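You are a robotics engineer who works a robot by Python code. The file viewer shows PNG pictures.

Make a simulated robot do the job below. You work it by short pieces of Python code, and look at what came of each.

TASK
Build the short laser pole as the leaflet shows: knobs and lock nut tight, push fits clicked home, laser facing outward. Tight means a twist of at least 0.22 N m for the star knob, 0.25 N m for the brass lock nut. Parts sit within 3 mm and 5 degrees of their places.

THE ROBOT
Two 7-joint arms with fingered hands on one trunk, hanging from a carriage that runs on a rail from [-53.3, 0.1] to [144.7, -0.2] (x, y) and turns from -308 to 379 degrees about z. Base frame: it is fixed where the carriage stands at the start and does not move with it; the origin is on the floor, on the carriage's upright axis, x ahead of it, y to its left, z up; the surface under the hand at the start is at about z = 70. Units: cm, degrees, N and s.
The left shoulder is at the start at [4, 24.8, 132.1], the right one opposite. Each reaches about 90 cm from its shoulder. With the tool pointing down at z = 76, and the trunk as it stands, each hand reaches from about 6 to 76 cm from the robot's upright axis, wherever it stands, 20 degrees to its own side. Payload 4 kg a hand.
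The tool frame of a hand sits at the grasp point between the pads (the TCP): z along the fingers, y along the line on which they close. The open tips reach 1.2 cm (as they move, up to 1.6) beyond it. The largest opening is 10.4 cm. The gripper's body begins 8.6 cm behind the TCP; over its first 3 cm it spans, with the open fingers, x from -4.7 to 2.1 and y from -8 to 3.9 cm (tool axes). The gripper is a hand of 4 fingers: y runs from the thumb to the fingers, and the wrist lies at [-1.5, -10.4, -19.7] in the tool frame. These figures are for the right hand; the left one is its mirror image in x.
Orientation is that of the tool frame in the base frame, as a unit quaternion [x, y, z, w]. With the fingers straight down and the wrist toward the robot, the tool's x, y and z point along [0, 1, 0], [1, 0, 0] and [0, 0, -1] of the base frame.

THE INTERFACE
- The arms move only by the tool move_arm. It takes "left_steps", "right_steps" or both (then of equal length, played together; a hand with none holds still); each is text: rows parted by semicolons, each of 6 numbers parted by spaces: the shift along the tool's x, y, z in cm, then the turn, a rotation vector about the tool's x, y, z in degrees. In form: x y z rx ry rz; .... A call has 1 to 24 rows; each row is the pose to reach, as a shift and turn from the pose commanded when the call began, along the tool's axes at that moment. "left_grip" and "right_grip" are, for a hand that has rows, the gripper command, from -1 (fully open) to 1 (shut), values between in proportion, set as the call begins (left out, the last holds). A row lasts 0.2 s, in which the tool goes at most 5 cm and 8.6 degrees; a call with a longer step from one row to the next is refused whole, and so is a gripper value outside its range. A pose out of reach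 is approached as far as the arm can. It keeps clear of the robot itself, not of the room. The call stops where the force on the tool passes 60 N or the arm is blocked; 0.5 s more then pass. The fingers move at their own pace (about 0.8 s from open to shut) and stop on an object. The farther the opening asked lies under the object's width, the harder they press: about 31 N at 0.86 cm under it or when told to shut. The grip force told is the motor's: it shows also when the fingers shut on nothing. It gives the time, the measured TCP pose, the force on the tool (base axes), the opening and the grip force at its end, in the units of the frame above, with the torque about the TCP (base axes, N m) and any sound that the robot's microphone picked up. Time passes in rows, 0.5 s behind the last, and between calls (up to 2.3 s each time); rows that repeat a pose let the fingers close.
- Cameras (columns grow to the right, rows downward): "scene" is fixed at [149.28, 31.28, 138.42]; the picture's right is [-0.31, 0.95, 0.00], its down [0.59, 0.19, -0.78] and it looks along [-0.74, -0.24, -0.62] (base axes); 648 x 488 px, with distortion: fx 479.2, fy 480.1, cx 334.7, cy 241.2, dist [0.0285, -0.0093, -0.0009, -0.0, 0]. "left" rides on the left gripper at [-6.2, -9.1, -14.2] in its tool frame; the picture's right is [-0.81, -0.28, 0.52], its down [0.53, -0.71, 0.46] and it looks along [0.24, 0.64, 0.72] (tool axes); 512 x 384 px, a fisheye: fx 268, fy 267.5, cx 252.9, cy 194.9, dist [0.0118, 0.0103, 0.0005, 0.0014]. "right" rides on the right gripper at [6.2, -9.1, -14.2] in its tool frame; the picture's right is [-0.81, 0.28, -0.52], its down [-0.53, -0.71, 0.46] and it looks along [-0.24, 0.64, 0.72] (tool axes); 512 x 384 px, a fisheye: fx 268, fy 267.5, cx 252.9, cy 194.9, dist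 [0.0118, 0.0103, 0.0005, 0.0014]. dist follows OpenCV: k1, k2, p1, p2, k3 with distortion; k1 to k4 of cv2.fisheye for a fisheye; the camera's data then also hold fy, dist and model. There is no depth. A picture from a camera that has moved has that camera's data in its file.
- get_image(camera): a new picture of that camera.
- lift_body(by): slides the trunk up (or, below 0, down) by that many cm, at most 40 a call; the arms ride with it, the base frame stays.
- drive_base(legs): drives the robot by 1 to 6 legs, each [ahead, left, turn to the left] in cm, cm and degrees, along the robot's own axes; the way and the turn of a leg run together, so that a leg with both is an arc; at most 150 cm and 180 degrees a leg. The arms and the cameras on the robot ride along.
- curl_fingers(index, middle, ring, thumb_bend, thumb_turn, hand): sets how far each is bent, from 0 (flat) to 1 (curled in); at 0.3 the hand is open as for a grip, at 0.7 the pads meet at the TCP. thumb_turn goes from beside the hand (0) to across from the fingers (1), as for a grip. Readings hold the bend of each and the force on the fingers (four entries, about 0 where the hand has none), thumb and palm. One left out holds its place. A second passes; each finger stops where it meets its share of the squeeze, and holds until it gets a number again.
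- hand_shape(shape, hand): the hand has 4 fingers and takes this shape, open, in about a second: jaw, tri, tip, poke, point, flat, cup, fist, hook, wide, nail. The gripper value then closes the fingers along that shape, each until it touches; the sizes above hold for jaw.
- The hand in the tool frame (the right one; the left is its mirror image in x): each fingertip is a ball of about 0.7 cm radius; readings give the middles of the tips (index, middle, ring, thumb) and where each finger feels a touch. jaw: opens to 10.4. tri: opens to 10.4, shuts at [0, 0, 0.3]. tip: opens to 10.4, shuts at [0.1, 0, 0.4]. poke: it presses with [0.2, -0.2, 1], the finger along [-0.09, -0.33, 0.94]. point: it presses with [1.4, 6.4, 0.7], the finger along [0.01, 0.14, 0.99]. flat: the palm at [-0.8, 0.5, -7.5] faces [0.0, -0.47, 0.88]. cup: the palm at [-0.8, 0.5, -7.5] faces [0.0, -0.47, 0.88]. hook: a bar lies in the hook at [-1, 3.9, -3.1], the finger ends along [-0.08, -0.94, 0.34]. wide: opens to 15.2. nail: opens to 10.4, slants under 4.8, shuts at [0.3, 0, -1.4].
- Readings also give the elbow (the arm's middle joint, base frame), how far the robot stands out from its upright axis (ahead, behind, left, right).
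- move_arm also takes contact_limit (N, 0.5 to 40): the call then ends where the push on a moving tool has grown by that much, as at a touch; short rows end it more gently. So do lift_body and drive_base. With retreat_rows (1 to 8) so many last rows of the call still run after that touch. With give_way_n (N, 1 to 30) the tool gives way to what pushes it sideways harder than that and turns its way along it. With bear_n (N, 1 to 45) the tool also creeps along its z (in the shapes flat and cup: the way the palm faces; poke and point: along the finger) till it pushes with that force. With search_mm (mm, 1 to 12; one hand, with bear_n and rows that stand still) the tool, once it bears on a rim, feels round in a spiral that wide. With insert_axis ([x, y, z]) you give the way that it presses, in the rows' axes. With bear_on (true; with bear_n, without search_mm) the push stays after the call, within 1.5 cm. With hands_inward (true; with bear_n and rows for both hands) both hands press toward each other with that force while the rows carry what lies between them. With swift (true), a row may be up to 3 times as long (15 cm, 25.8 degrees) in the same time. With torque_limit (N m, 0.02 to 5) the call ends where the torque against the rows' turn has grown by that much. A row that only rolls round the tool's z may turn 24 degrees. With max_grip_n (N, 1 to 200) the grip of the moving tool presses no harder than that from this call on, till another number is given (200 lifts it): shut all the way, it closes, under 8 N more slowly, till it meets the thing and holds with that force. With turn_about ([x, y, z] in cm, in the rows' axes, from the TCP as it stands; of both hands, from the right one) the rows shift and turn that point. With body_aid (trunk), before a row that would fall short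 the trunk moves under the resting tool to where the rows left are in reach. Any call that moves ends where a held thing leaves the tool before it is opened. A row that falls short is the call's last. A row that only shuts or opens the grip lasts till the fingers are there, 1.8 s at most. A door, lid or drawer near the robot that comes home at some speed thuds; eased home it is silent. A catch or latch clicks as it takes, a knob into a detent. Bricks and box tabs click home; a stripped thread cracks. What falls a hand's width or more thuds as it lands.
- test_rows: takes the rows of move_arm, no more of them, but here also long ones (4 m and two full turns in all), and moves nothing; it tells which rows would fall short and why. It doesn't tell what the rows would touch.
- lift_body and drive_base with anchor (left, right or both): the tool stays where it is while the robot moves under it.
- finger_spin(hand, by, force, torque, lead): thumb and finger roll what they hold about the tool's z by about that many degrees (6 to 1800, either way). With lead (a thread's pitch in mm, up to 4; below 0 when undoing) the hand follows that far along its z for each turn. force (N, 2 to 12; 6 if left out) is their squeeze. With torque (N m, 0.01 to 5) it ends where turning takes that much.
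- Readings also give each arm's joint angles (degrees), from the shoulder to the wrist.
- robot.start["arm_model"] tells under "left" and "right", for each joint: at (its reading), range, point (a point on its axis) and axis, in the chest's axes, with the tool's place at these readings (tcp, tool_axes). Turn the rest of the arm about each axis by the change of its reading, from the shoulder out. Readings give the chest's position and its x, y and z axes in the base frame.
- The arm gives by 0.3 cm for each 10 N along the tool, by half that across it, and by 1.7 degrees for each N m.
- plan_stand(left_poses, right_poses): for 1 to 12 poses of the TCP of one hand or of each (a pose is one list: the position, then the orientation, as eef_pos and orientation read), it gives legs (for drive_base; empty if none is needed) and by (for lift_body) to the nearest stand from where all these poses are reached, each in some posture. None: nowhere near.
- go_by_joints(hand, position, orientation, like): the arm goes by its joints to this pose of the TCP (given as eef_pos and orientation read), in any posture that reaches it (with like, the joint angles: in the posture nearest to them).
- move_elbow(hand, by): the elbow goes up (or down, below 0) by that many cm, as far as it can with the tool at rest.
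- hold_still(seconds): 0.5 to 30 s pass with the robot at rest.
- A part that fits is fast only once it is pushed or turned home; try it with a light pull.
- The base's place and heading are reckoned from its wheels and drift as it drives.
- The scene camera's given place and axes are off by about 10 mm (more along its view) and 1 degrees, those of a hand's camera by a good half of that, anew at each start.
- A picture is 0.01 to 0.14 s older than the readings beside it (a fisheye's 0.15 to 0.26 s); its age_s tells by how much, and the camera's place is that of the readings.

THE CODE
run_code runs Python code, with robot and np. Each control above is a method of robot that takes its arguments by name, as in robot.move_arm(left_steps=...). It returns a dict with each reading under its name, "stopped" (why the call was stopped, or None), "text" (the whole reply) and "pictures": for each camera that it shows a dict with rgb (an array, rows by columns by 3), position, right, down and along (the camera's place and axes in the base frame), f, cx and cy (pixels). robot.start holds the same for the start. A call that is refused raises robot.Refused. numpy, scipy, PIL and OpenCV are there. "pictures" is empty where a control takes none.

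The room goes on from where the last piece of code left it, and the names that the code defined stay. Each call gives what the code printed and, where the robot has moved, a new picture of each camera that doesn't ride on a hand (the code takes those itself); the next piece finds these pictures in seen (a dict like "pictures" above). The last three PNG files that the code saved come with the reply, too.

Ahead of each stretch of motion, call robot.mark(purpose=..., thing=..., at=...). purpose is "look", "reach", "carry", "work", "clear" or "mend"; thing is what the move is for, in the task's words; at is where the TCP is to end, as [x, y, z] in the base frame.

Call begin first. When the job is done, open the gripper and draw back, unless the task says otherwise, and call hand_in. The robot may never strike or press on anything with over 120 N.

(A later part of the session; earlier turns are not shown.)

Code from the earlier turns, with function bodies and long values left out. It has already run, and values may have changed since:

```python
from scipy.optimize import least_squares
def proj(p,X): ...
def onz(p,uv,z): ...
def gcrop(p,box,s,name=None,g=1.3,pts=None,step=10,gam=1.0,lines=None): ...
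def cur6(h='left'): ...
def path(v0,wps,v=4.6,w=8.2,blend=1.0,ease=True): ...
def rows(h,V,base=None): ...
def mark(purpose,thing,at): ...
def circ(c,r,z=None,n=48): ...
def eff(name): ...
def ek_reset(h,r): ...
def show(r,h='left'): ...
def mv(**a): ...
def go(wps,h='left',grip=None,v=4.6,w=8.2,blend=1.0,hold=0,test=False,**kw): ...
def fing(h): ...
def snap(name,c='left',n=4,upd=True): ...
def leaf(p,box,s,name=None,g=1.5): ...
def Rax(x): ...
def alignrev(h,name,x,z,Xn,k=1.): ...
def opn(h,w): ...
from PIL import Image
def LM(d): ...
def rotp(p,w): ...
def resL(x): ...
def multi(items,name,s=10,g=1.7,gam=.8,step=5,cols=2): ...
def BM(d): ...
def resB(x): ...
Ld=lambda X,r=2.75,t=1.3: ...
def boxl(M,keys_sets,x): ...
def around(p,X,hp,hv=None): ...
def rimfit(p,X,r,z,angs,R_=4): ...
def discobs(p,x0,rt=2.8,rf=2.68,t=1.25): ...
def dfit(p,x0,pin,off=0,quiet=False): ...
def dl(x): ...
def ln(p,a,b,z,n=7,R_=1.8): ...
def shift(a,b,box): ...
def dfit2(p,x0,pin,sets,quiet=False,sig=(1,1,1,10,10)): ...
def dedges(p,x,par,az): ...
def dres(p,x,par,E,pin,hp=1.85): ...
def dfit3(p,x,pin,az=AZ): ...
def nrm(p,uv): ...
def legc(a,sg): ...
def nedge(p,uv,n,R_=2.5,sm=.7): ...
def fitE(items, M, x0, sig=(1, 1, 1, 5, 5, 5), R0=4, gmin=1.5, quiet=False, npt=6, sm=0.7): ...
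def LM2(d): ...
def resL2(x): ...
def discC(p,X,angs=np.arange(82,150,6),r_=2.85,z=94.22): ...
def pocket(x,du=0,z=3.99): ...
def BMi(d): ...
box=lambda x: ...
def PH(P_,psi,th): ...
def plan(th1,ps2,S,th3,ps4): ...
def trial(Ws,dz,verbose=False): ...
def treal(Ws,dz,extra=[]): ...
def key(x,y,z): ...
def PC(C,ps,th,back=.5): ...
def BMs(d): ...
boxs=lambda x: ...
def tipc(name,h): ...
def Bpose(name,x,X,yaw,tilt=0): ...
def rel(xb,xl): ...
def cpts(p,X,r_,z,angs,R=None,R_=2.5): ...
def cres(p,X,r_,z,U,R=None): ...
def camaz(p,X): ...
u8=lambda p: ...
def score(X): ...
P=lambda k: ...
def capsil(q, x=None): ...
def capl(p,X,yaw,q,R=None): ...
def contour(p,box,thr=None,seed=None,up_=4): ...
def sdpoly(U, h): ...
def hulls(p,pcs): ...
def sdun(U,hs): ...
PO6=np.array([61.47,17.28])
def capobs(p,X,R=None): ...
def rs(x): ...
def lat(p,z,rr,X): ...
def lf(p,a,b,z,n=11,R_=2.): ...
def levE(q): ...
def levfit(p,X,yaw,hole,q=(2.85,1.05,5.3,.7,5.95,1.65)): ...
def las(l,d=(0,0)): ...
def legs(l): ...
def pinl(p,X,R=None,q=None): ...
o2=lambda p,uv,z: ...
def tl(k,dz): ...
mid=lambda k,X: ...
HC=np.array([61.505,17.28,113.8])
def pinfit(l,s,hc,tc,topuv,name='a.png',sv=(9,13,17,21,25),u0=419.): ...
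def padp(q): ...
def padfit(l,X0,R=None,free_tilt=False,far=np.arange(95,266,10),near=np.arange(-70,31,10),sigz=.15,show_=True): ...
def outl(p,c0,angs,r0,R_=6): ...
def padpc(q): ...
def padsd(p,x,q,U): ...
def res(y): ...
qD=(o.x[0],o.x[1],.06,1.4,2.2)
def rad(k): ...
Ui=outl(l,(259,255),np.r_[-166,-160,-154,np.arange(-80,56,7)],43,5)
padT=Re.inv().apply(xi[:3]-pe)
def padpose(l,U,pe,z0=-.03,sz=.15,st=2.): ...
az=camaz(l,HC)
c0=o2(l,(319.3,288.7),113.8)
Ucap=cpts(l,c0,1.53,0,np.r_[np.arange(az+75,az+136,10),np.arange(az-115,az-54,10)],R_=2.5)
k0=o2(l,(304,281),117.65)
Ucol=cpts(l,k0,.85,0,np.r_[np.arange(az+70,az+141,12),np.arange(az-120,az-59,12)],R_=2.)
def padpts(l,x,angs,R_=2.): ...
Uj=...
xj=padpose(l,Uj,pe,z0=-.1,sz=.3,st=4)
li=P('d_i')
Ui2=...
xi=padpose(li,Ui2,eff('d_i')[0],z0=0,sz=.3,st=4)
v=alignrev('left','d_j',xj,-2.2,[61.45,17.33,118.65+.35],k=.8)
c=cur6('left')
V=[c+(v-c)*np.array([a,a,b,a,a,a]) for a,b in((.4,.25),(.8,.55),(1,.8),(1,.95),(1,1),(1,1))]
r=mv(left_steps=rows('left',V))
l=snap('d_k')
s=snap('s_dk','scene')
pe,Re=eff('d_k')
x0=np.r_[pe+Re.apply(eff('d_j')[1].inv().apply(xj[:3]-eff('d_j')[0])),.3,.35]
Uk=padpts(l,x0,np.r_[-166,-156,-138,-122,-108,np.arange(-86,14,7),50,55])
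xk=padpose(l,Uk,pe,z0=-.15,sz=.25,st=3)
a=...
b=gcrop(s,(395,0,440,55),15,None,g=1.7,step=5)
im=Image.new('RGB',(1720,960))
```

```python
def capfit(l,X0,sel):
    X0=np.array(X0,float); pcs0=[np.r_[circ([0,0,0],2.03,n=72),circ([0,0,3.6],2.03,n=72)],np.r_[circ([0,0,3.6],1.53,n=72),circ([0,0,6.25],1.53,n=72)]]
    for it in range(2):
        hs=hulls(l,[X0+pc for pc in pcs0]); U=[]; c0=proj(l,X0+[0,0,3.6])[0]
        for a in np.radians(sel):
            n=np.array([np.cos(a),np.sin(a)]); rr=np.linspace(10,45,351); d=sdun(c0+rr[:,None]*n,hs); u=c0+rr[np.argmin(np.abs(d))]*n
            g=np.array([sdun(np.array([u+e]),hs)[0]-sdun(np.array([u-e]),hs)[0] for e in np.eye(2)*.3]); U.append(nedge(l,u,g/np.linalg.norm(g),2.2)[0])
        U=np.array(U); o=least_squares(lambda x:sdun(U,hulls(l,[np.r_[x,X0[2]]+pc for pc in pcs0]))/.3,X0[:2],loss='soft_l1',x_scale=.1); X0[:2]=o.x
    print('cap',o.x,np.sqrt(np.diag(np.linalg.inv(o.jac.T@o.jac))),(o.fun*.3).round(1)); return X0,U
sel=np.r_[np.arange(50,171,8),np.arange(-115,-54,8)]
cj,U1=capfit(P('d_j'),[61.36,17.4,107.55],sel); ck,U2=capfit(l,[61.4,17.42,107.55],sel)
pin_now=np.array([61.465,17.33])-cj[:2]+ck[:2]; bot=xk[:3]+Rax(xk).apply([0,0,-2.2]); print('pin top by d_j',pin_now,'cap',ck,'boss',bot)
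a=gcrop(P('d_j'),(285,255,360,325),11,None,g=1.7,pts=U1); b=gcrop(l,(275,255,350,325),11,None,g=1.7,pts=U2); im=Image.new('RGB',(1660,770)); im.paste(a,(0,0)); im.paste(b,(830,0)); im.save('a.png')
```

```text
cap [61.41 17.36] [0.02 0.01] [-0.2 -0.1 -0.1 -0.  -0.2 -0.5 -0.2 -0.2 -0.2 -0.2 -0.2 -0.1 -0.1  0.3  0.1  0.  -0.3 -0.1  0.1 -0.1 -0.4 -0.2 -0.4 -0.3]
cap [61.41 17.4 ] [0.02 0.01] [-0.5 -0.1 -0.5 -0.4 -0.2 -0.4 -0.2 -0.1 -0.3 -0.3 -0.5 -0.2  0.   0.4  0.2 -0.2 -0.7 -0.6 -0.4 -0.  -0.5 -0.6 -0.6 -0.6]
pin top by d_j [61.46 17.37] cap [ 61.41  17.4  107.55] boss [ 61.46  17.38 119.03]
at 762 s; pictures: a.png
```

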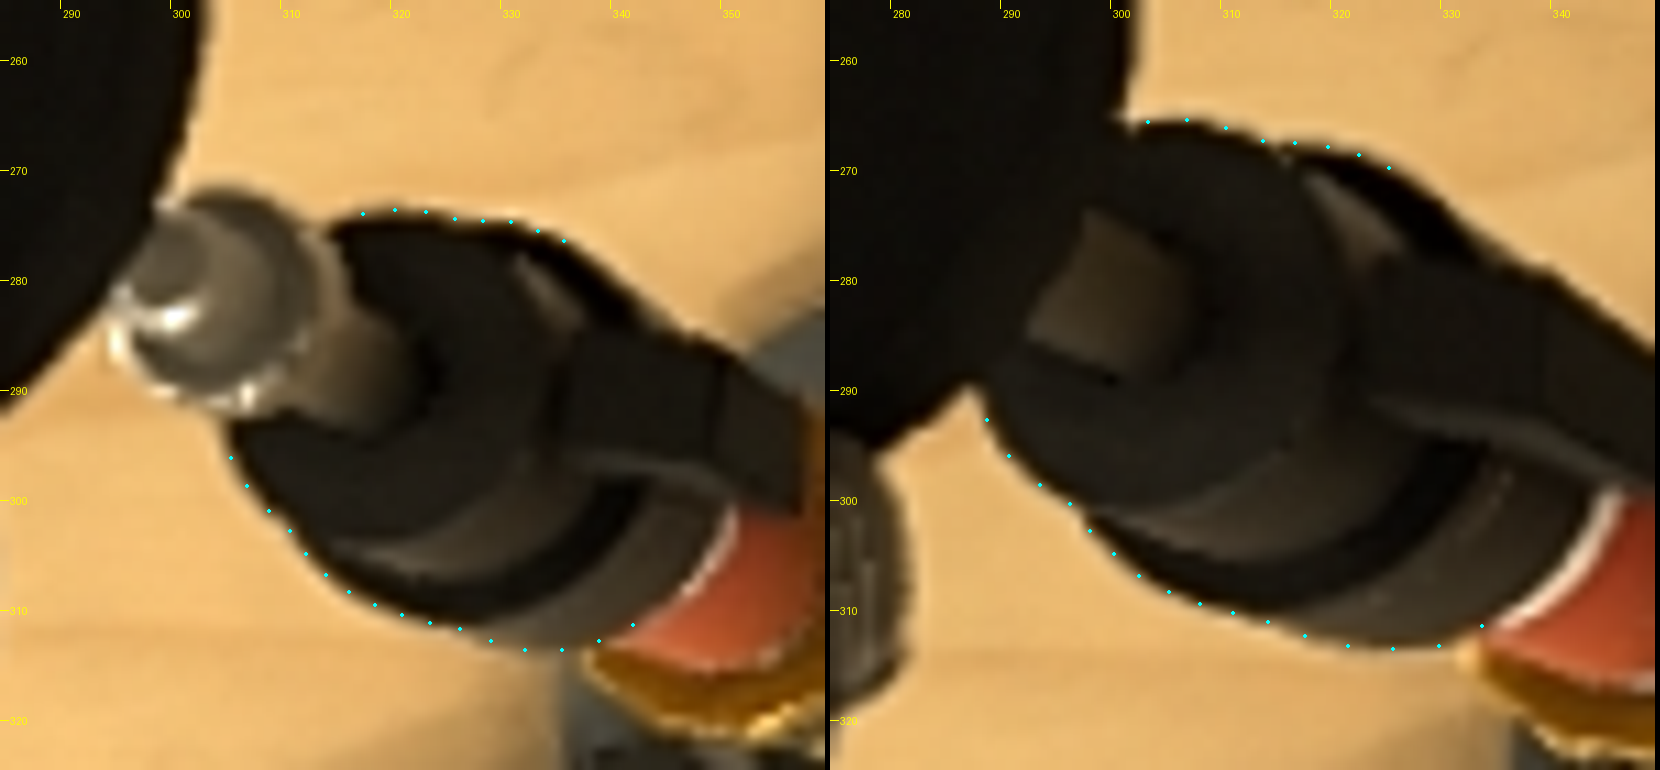

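```python
c=cur6('left'); v=c+np.array([-.01,0,0,0,0,0]); mark('carry','black pad',v-np.array([0,0,1.35,0,0,0]))
V=[v-np.array([0,0,d,0,0,0]) for d in(.2,.4,.6,.85,1.1,1.3,1.45)]
r=mv(left_steps=rows('left',V),contact_limit=3); show(r,'left'); fing('left')
l=snap('d_l'); s=snap('s_dl','scene')
a=gcrop(l,(215,200,345,320),8,None,g=2.6,gam=.85,step=5); b=gcrop(s,(395,0,440,55),15,None,g=1.7,step=5)
im=Image.new('RGB',(1720,960)); im.paste(a,(0,0)); im.paste(b,(1045,0)); im.save('a.png')
```

```text
t 764.4 stop: stopped in row 7 (left hand): the force on the tool changed by as much as was asked; the commanded pose now lies on the row's line, as far along as the tool got | est [ 61.7   17.2  120.03 -65.27  -1.1   -1.41] meas [ 61.7   17.2  120.03 -65.27  -1.1   -1.41] F [0.3, 0.3, 0.0] T [0.04, 0.01, 0.04] w 4.69 gf 10.0
    {'heard': 'snap', 'stopped in row 7 (left hand)': "the force on the tool changed by as much as was asked; the commanded pose now lies on the row's line, as far along as the tool got"}
   tips [[-0.93, 2.98, 0.49], [0.87, 2.79, 0.41], [2.49, -0.37, -6.53], [0.06, -3.4, 0.27]] ff [5.0, 4.9, 0.1, 0.0, 9.6, 0.0] touch [[-0.66, 2.47, 0.49], [0.73, 2.44, 0.38], None, [0.03, -2.82, 0.43]]
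at 764 s; pictures: scene, a.png
```

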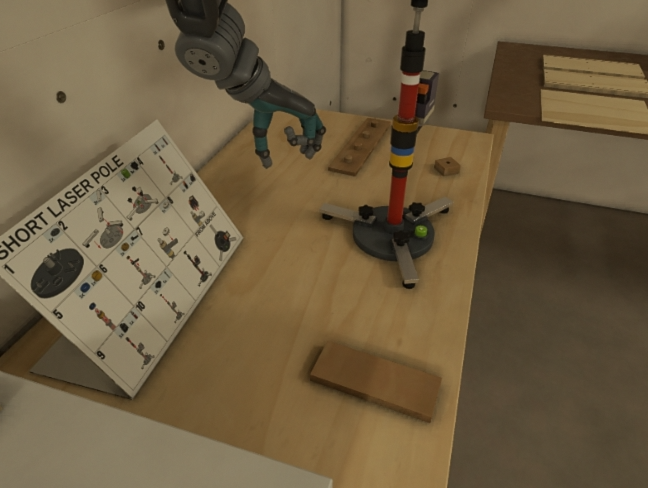

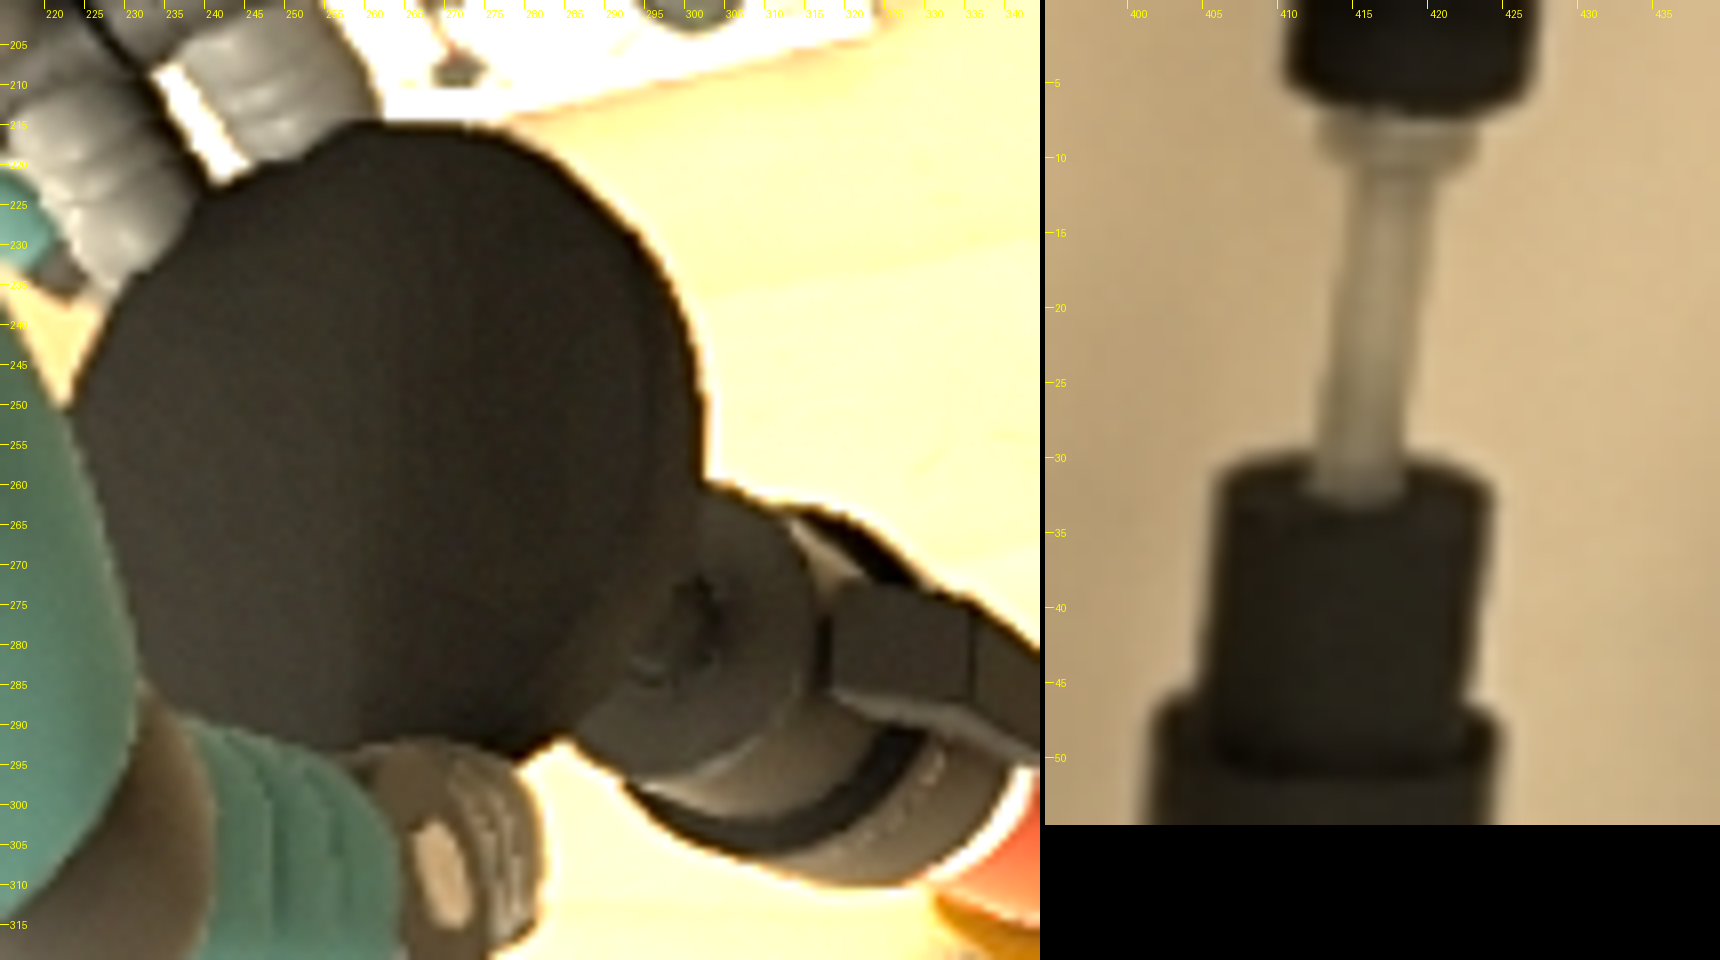

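```python
c=cur6('left'); mark('work','black pad',c-np.array([0,0,.2,0,0,0]))
V=[c-np.array([0,0,d,0,0,0]) for d in(.15,.3,.45)]
r=mv(left_steps=rows('left',V),contact_limit=7); show(r,'left'); fing('left')
l=snap('d_m'); s=snap('s_dm','scene')
a=gcrop(l,(215,200,345,320),8,None,g=2.6,gam=.85,step=5); b=gcrop(s,(395,0,440,55),15,None,g=1.7,step=5)
im=Image.new('RGB',(1720,960)); im.paste(a,(0,0)); im.paste(b,(1045,0)); im.save('a.png')
```

```text
t 765.3 stop: None | est [ 61.7   17.28 119.84 -65.23  -1.1   -1.52] meas [ 61.74  17.32 120.05 -65.27  -1.18  -1.55] F [-0.6, 0.8, 6.7] T [-0.01, 0.06, -0.04] w 4.72 gf 10.4
   tips [[-0.93, 2.98, 0.49], [0.87, 2.79, 0.41], [2.49, -0.37, -6.53], [0.06, -3.4, 0.27]] ff [5.5, 5.6, 0.0, 0.0, 10.7, 0.1] touch [[-0.69, 2.5, 0.38], [0.66, 2.41, 0.47], None, [0.16, -2.88, 0.45]]
at 765 s; pictures: scene, a.png
```

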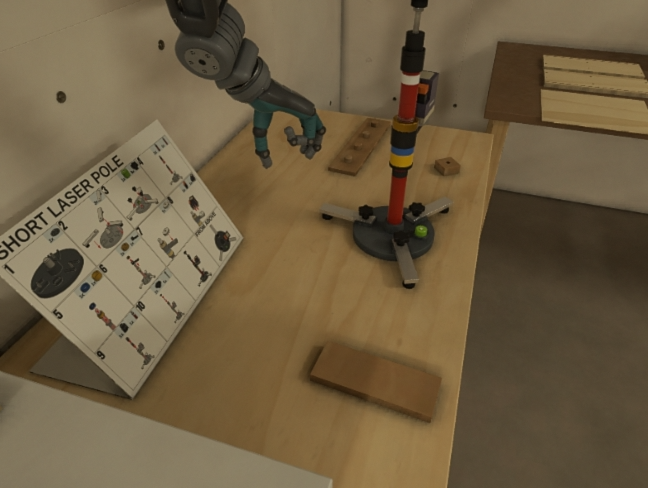

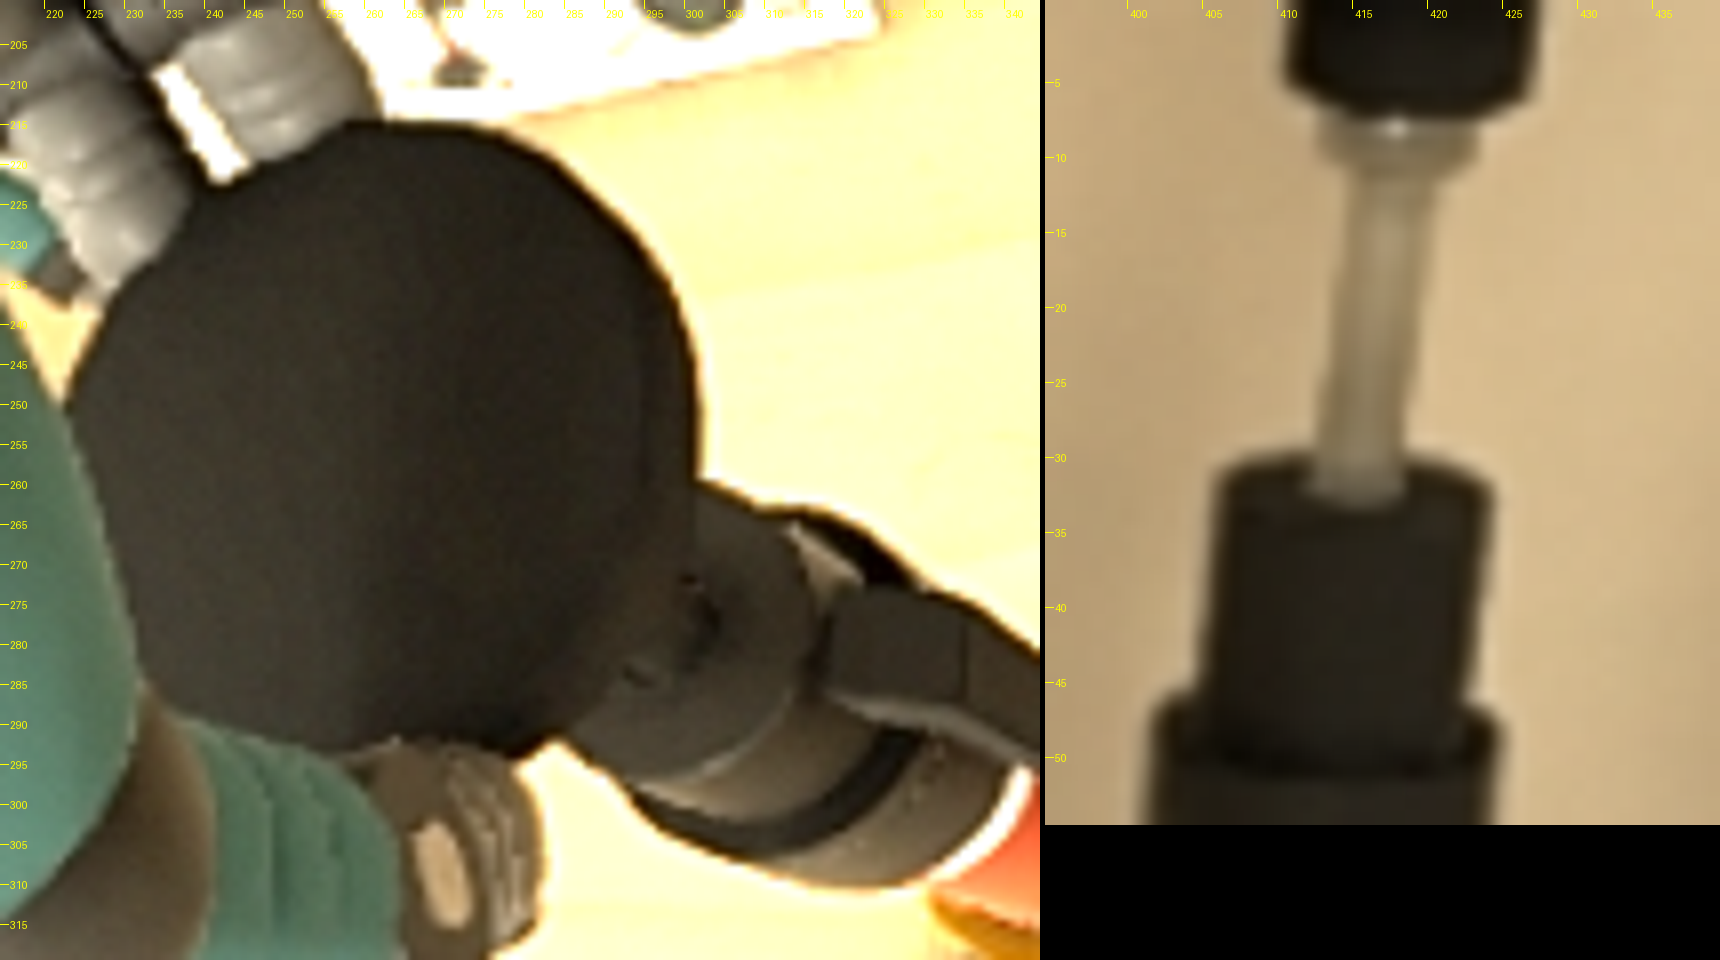

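```python
c=cur6('left'); mark('work','black pad',c+np.array([0,0,2.2,0,0,0]))
V=[c+np.array([0,0,d,0,0,0]) for d in(.3,.55,.8,1.2,1.6,2.0,2.35)]
r=mv(left_steps=rows('left',V),contact_limit=11); show(r,'left'); fing('left')
l=snap('d_n'); s=snap('s_dn','scene')
a=gcrop(l,(215,200,345,320),8,None,g=2.6,gam=.85,step=5); b=gcrop(s,(395,0,440,55),15,None,g=1.7,step=5)
im=Image.new('RGB',(1720,960)); im.paste(a,(0,0)); im.paste(b,(1045,0)); im.save('a.png')
```

```text
t 767.2 stop: None | est [ 61.71  17.21 122.17 -65.24  -1.1   -1.51] meas [ 61.74  17.06 121.93 -65.27  -1.1   -1.41] F [0.3, 0.5, -0.7] T [0.03, 0.01, 0.0] w 4.69 gf 9.8
   tips [[-0.93, 2.98, 0.49], [0.87, 2.79, 0.41], [2.49, -0.37, -6.53], [-0.04, -3.41, 0.27]] ff [4.7, 4.6, 0.1, 0.0, 9.4, 0.0] touch [[-0.73, 2.49, 0.5], [0.69, 2.38, 0.4], None, [0.01, -2.86, 0.4]]
at 767 s; pictures: scene, a.png
```

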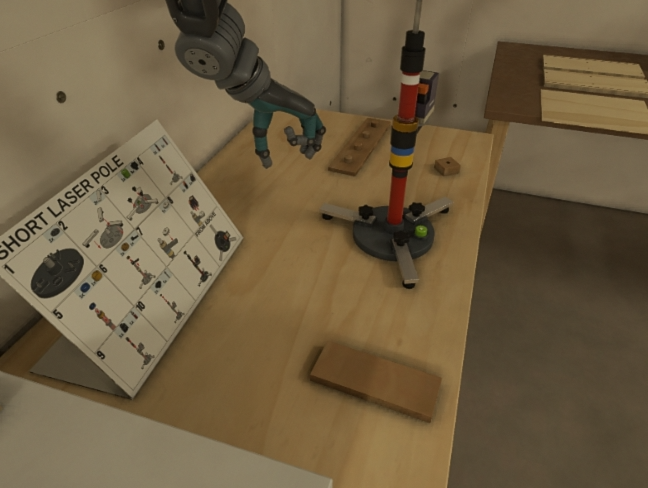

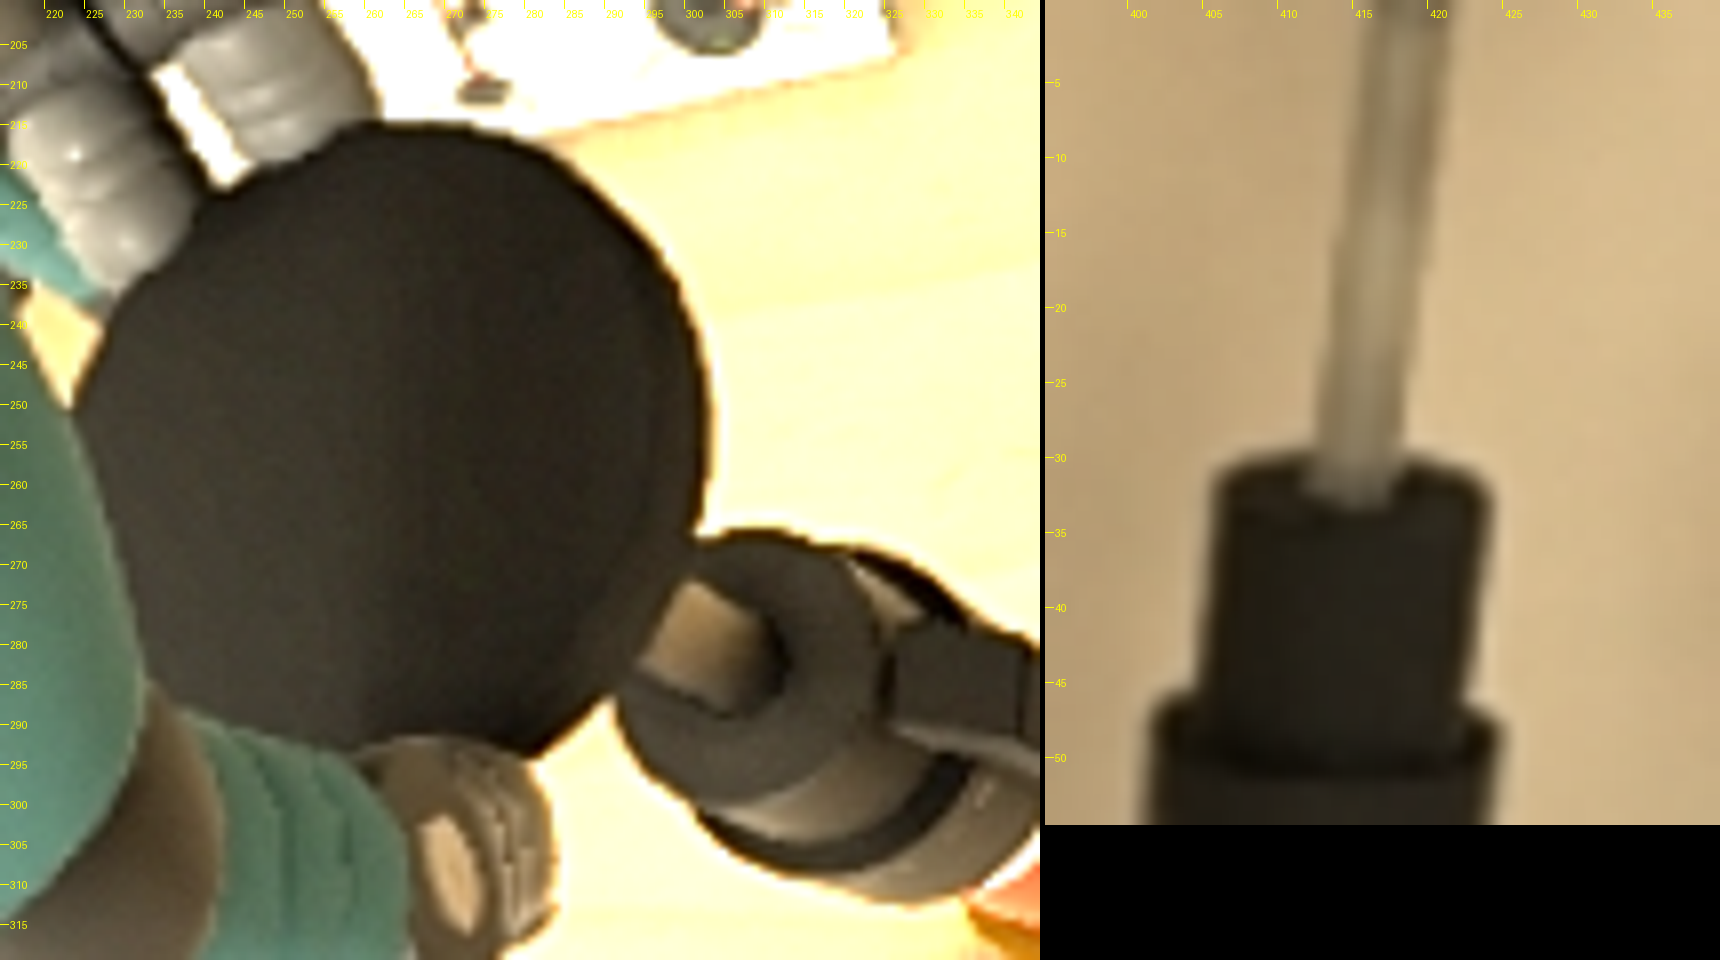

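```python
c=cur6('left'); mark('work','pin',c-np.array([0,0,2.1,0,0,0]))
V=[c-np.array([0,0,d,0,0,0]) for d in(.45,.9,1.35,1.7,1.95,2.15,2.35,2.55,2.75,2.9)]
r=mv(left_steps=rows('left',V),contact_limit=16); show(r,'left'); fing('left')
l=snap('d_o'); s=snap('s_do','scene')
a=gcrop(l,(215,200,345,320),8,None,g=2.6,gam=.85,step=5); b=gcrop(s,(395,0,440,55),15,None,g=1.7,step=5)
im=Image.new('RGB',(1720,960)); im.paste(a,(0,0)); im.paste(b,(1045,0)); im.save('a.png')
```

```text
t 769.9 stop: stopped in row 10 (left hand): the force on the tool changed by as much as was asked; the commanded pose now lies on the row's line, as far along as the tool got | est [ 61.55  17.26 120.05 -65.27  -1.    -1.86] meas [ 61.55  17.26 120.05 -65.27  -1.    -1.86] F [0.1, 0.5, 3.1] T [0.04, 0.0, 0.02] w 4.76 gf 9.3
    {'stopped in row 10 (left hand)': "the force on the tool changed by as much as was asked; the commanded pose now lies on the row's line, as far along as the tool got"}
   tips [[-0.85, 2.85, 0.47], [0.85, 2.77, 0.35], [2.49, -0.37, -6.53], [0.1, -3.43, 0.15]] ff [4.8, 5.0, 0.0, 0.1, 9.7, 0.0] touch [[-0.68, 2.51, 0.44], [0.73, 2.32, 0.4], None, [0.09, -2.93, 0.25]]
at 770 s; pictures: scene, a.png
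```

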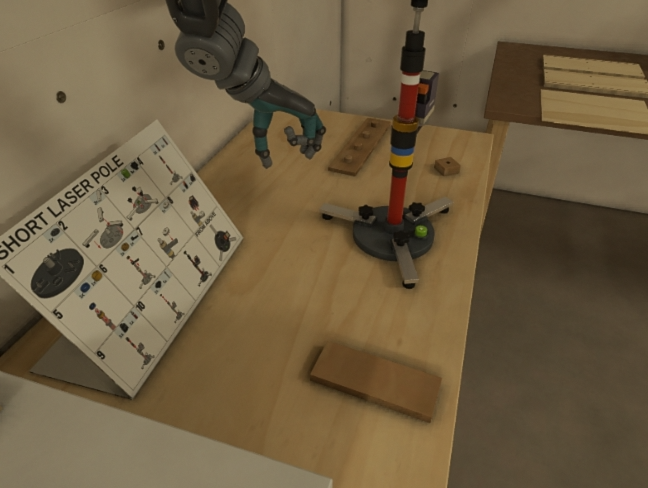

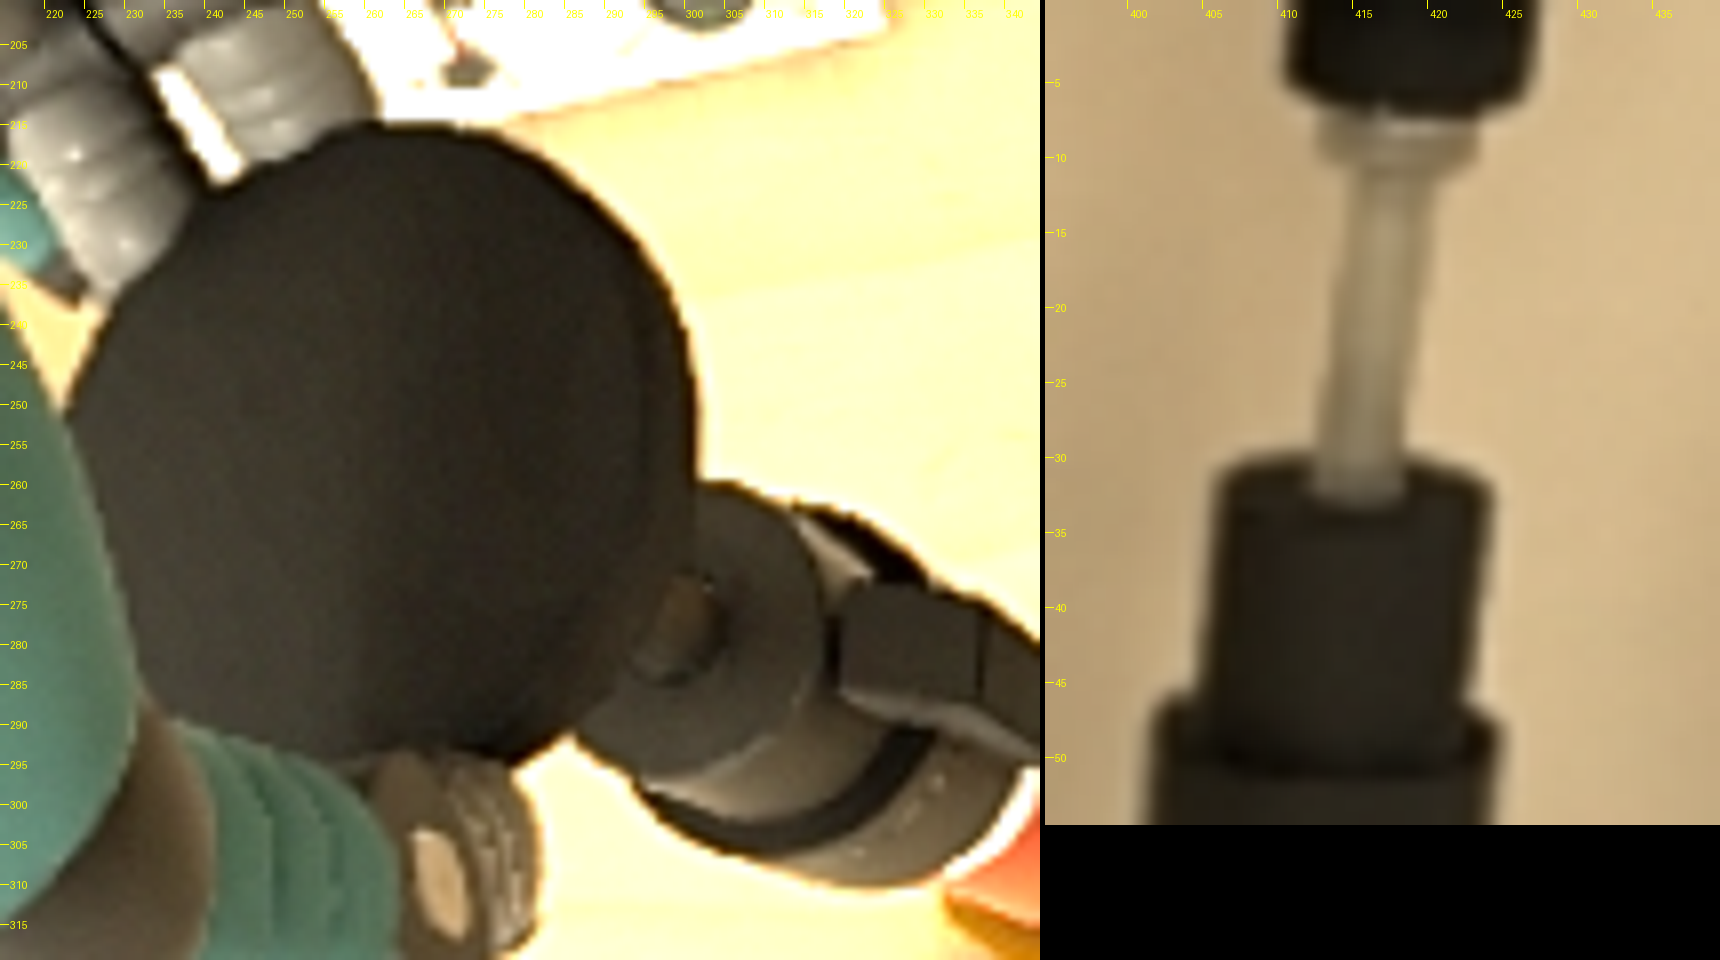

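```python
c=cur6('left')
V=[c-np.array([0,0,d,0,0,0]) for d in(.35,.65,.9,1.1,1.3)]
r=mv(left_steps=rows('left',V),contact_limit=24); show(r,'left'); fing('left')
l=snap('d_p'); s=snap('s_dp','scene')
a=gcrop(l,(215,200,345,320),8,None,g=2.6,gam=.85,step=5); b=gcrop(s,(395,0,440,55),15,None,g=1.7,step=5)
im=Image.new('RGB',(1720,960)); im.paste(a,(0,0)); im.paste(b,(1045,0)); im.save('a.png')
```

```text
t 771.5 stop: None | est [ 61.64  17.19 118.64 -65.26  -1.15  -1.68] meas [ 61.66  17.19 118.46 -65.27  -1.35  -1.35] F [-1.5, -0.3, 0.9] T [-0.01, 0.02, 0.0] w 3.75 gf 10.1
   tips [[-0.78, 2.43, 0.26], [1.01, 1.97, 0.16], [2.49, -0.37, -6.53], [-0.01, -2.39, 0.23]] ff [4.9, 1.0, 0.0, 0.1, 5.6, 0.0] touch [[-0.77, 2.72, -1.1], [0.62, 2.91, -0.99], None, [-0.01, -2.56, -1.33]]
at 772 s; pictures: scene, a.png
```

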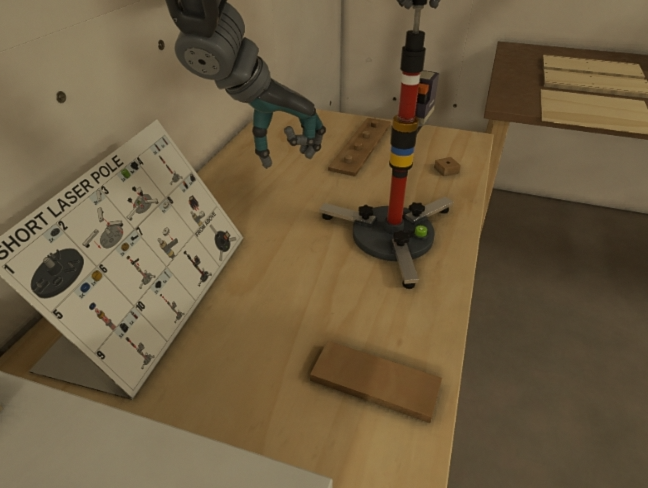

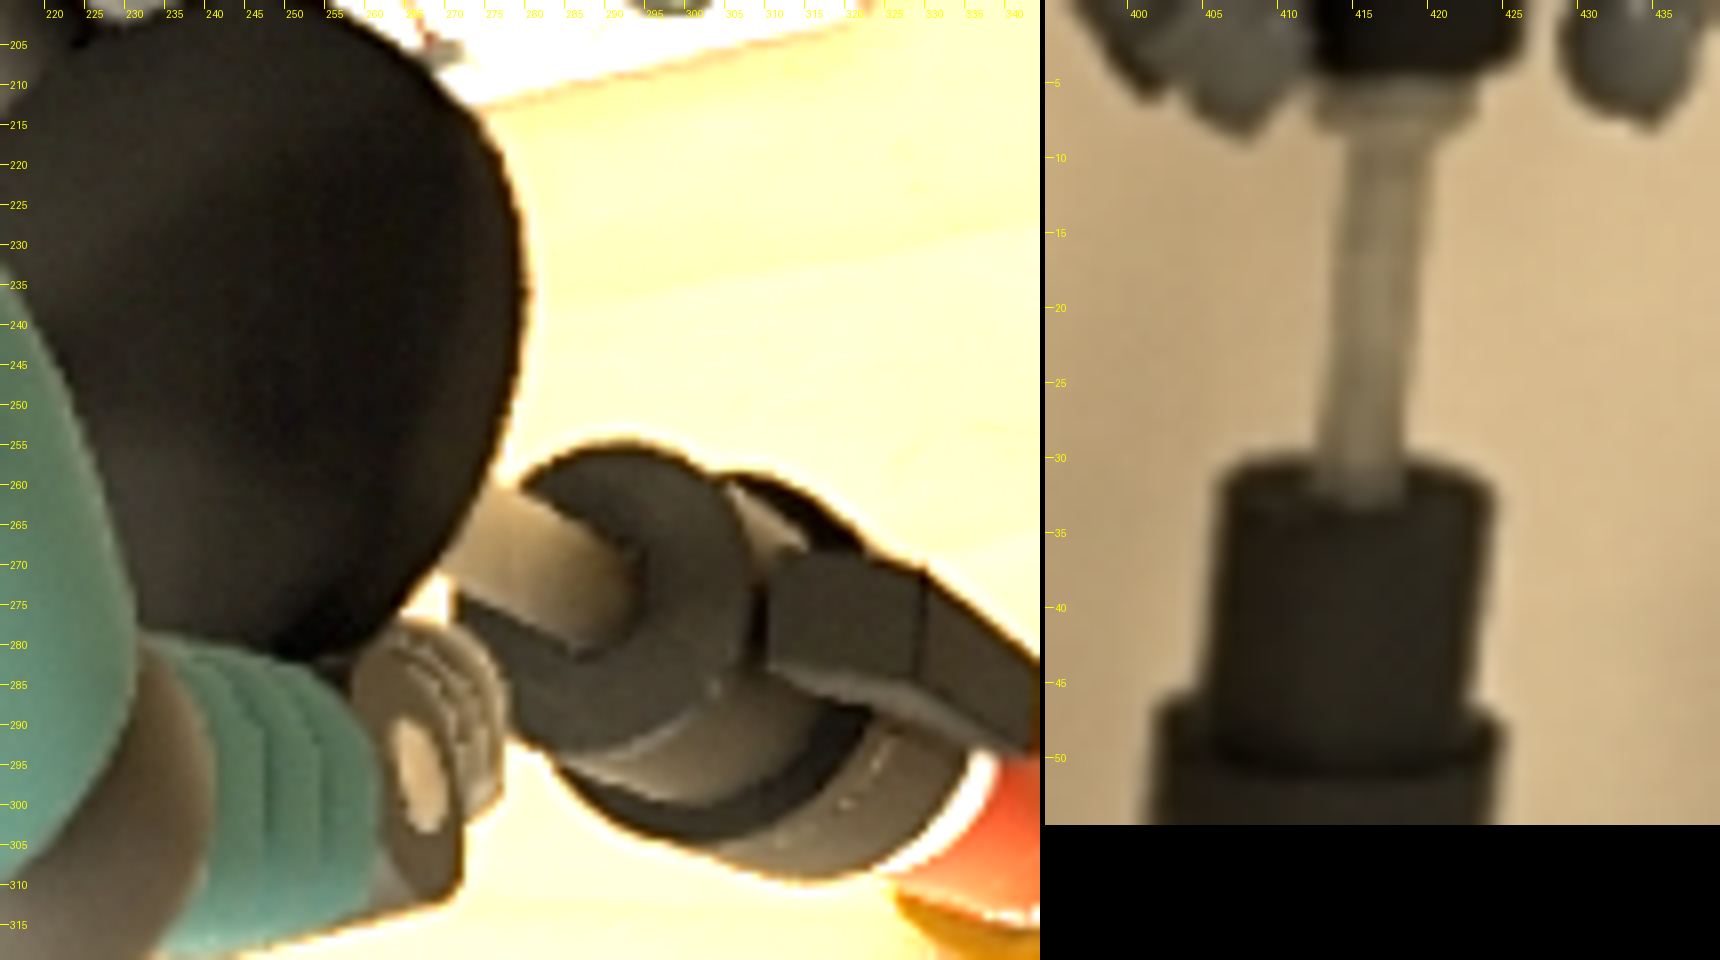

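```python
c=cur6('left'); mark('clear','black pad',[c[0],c[1],124])
r=opn('left',8.0); ek_reset('left',r); fing('left')
l=snap('d_q'); s=snap('s_dq','scene')
a=gcrop(l,(185,170,345,320),6,None,g=2.6,gam=.85,step=10); b=gcrop(s,(395,0,440,55),15,None,g=1.7,step=5)
im=Image.new('RGB',(1650,900)); im.paste(a,(0,0)); im.paste(b,(965,0)); im.save('a.png')
pl=P('L31'); leaf(pl,(25.6,27.6,5.6,8.9),400,'b.png',g=1.9)
```

```text
t 773.0 stop: None | est [ 61.66  17.19 118.6  -65.25  -1.21  -1.54] meas [ 61.7   17.17 118.48 -65.27  -1.35  -1.35] F [-0.05, -0.29, -0.34] T [-0.01, 0.0, 0.02] w 7.88 gf 0.1
   tips [[-0.9, 4.73, 0.37], [0.74, 4.7, 0.41], [2.48, -0.67, -5.6], [-0.07, -4.84, 0.4]] ff [0.0, 0.0, 0.1, 0.0, 0.0, 0.0] touch None
at 773 s; pictures: scene, a.png, b.png
```

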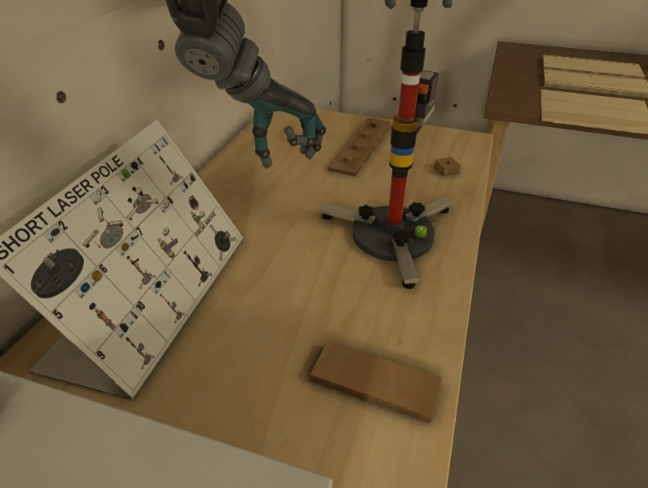

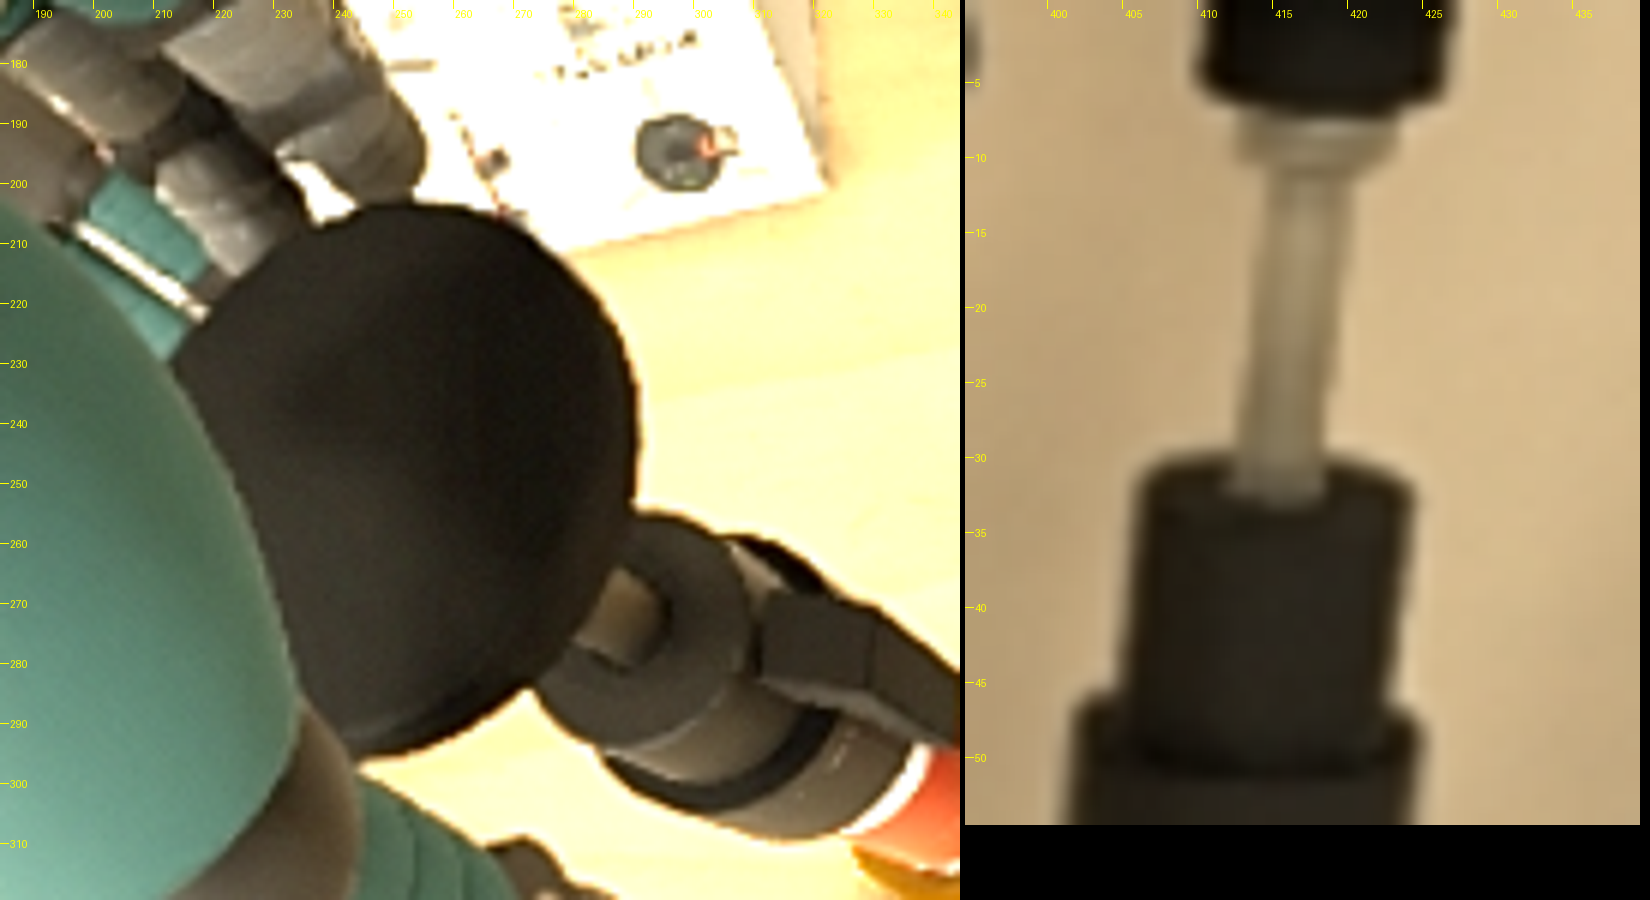

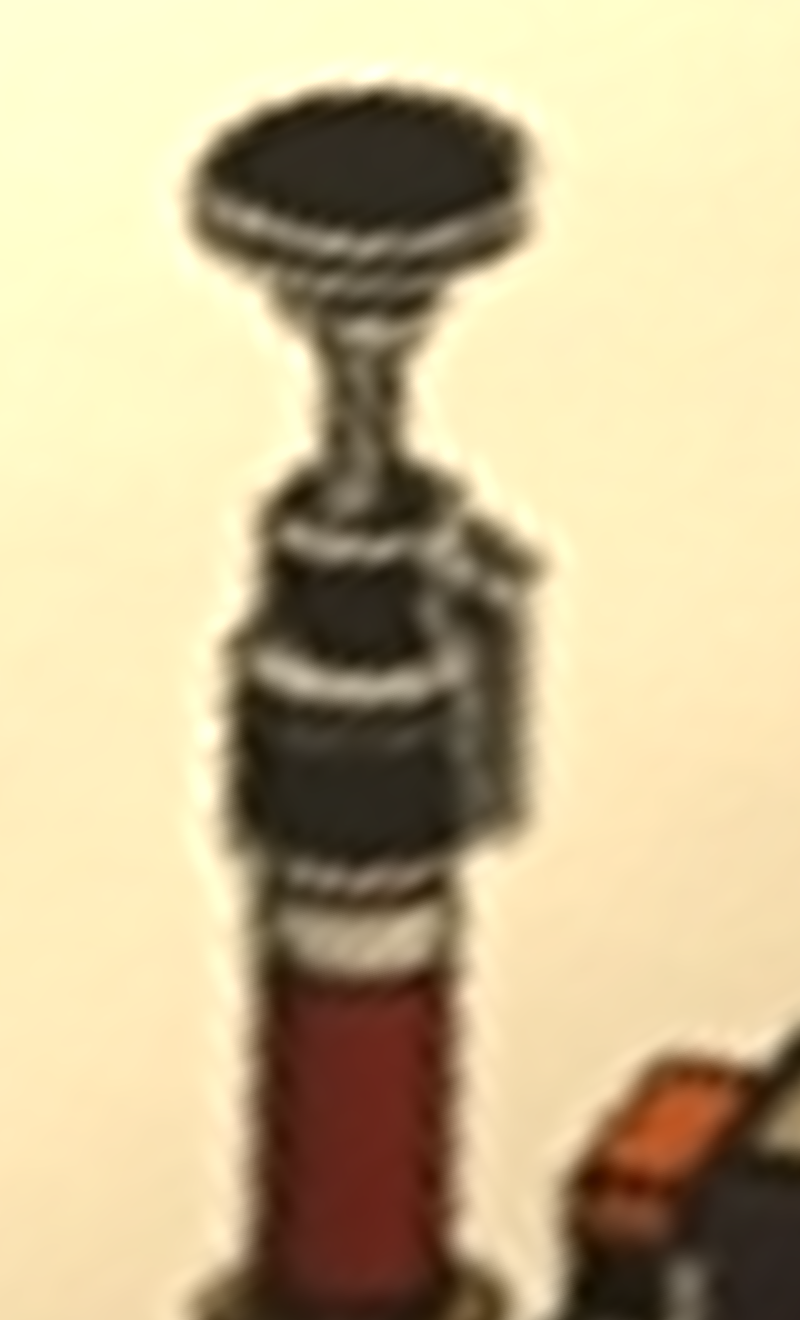

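```python
c=cur6('left')
W=[[c[0],c[1],125.5,-65,0,0],[52,19,125,-65,0,0],[38,23,108,-65,0,0]]
print(path(c,W,3.6,8.2,.6)[:6]); t=go(W,'left',test=True)
if 'every row' in t:
    mark('clear','black pad',W[-1])
    r=go(W,'left',v=3.6,blend=.6,hold=2)
    l=snap('z_l'); s=snap('z_s','scene'); rr=snap('z_r','right')
    gcrop(l,(0,0,512,384),3,'a.png',g=1.6,gam=.85,step=0)
    multi([('z_s',(310,0,470,300))],'b.png',s=5,g=1.5,step=20)
    gcrop(rr,(0,0,512,384),3,'c.png',g=1.4,gam=.85,step=0)
```

```text
[[ 61.7   17.2  120.47 -65.17  -0.92  -0.98]
 [ 61.62  17.21 123.93 -65.05  -0.28  -0.3 ]
 [ 58.99  17.7  125.35 -65.    -0.    -0.  ]
 [ 55.59  18.33 125.18 -65.     0.     0.  ]
 [ 52.25  18.98 124.67 -65.     0.     0.  ]
 [ 49.81  19.63 122.34 -65.     0.     0.  ]]
10 rows: every row is in reach
t 775.9 stop: None | est [ 37.95  22.9  108.03 -64.86  -0.12   0.02] meas [ 37.91  22.87 108.07 -64.8   -0.31  -0.19] F [-0.1, 0.21, -0.07] T [0.01, -0.01, 0.0] w 7.9 gf 0.0
at 776 s; pictures: scene, a.png, b.png, c.png
```

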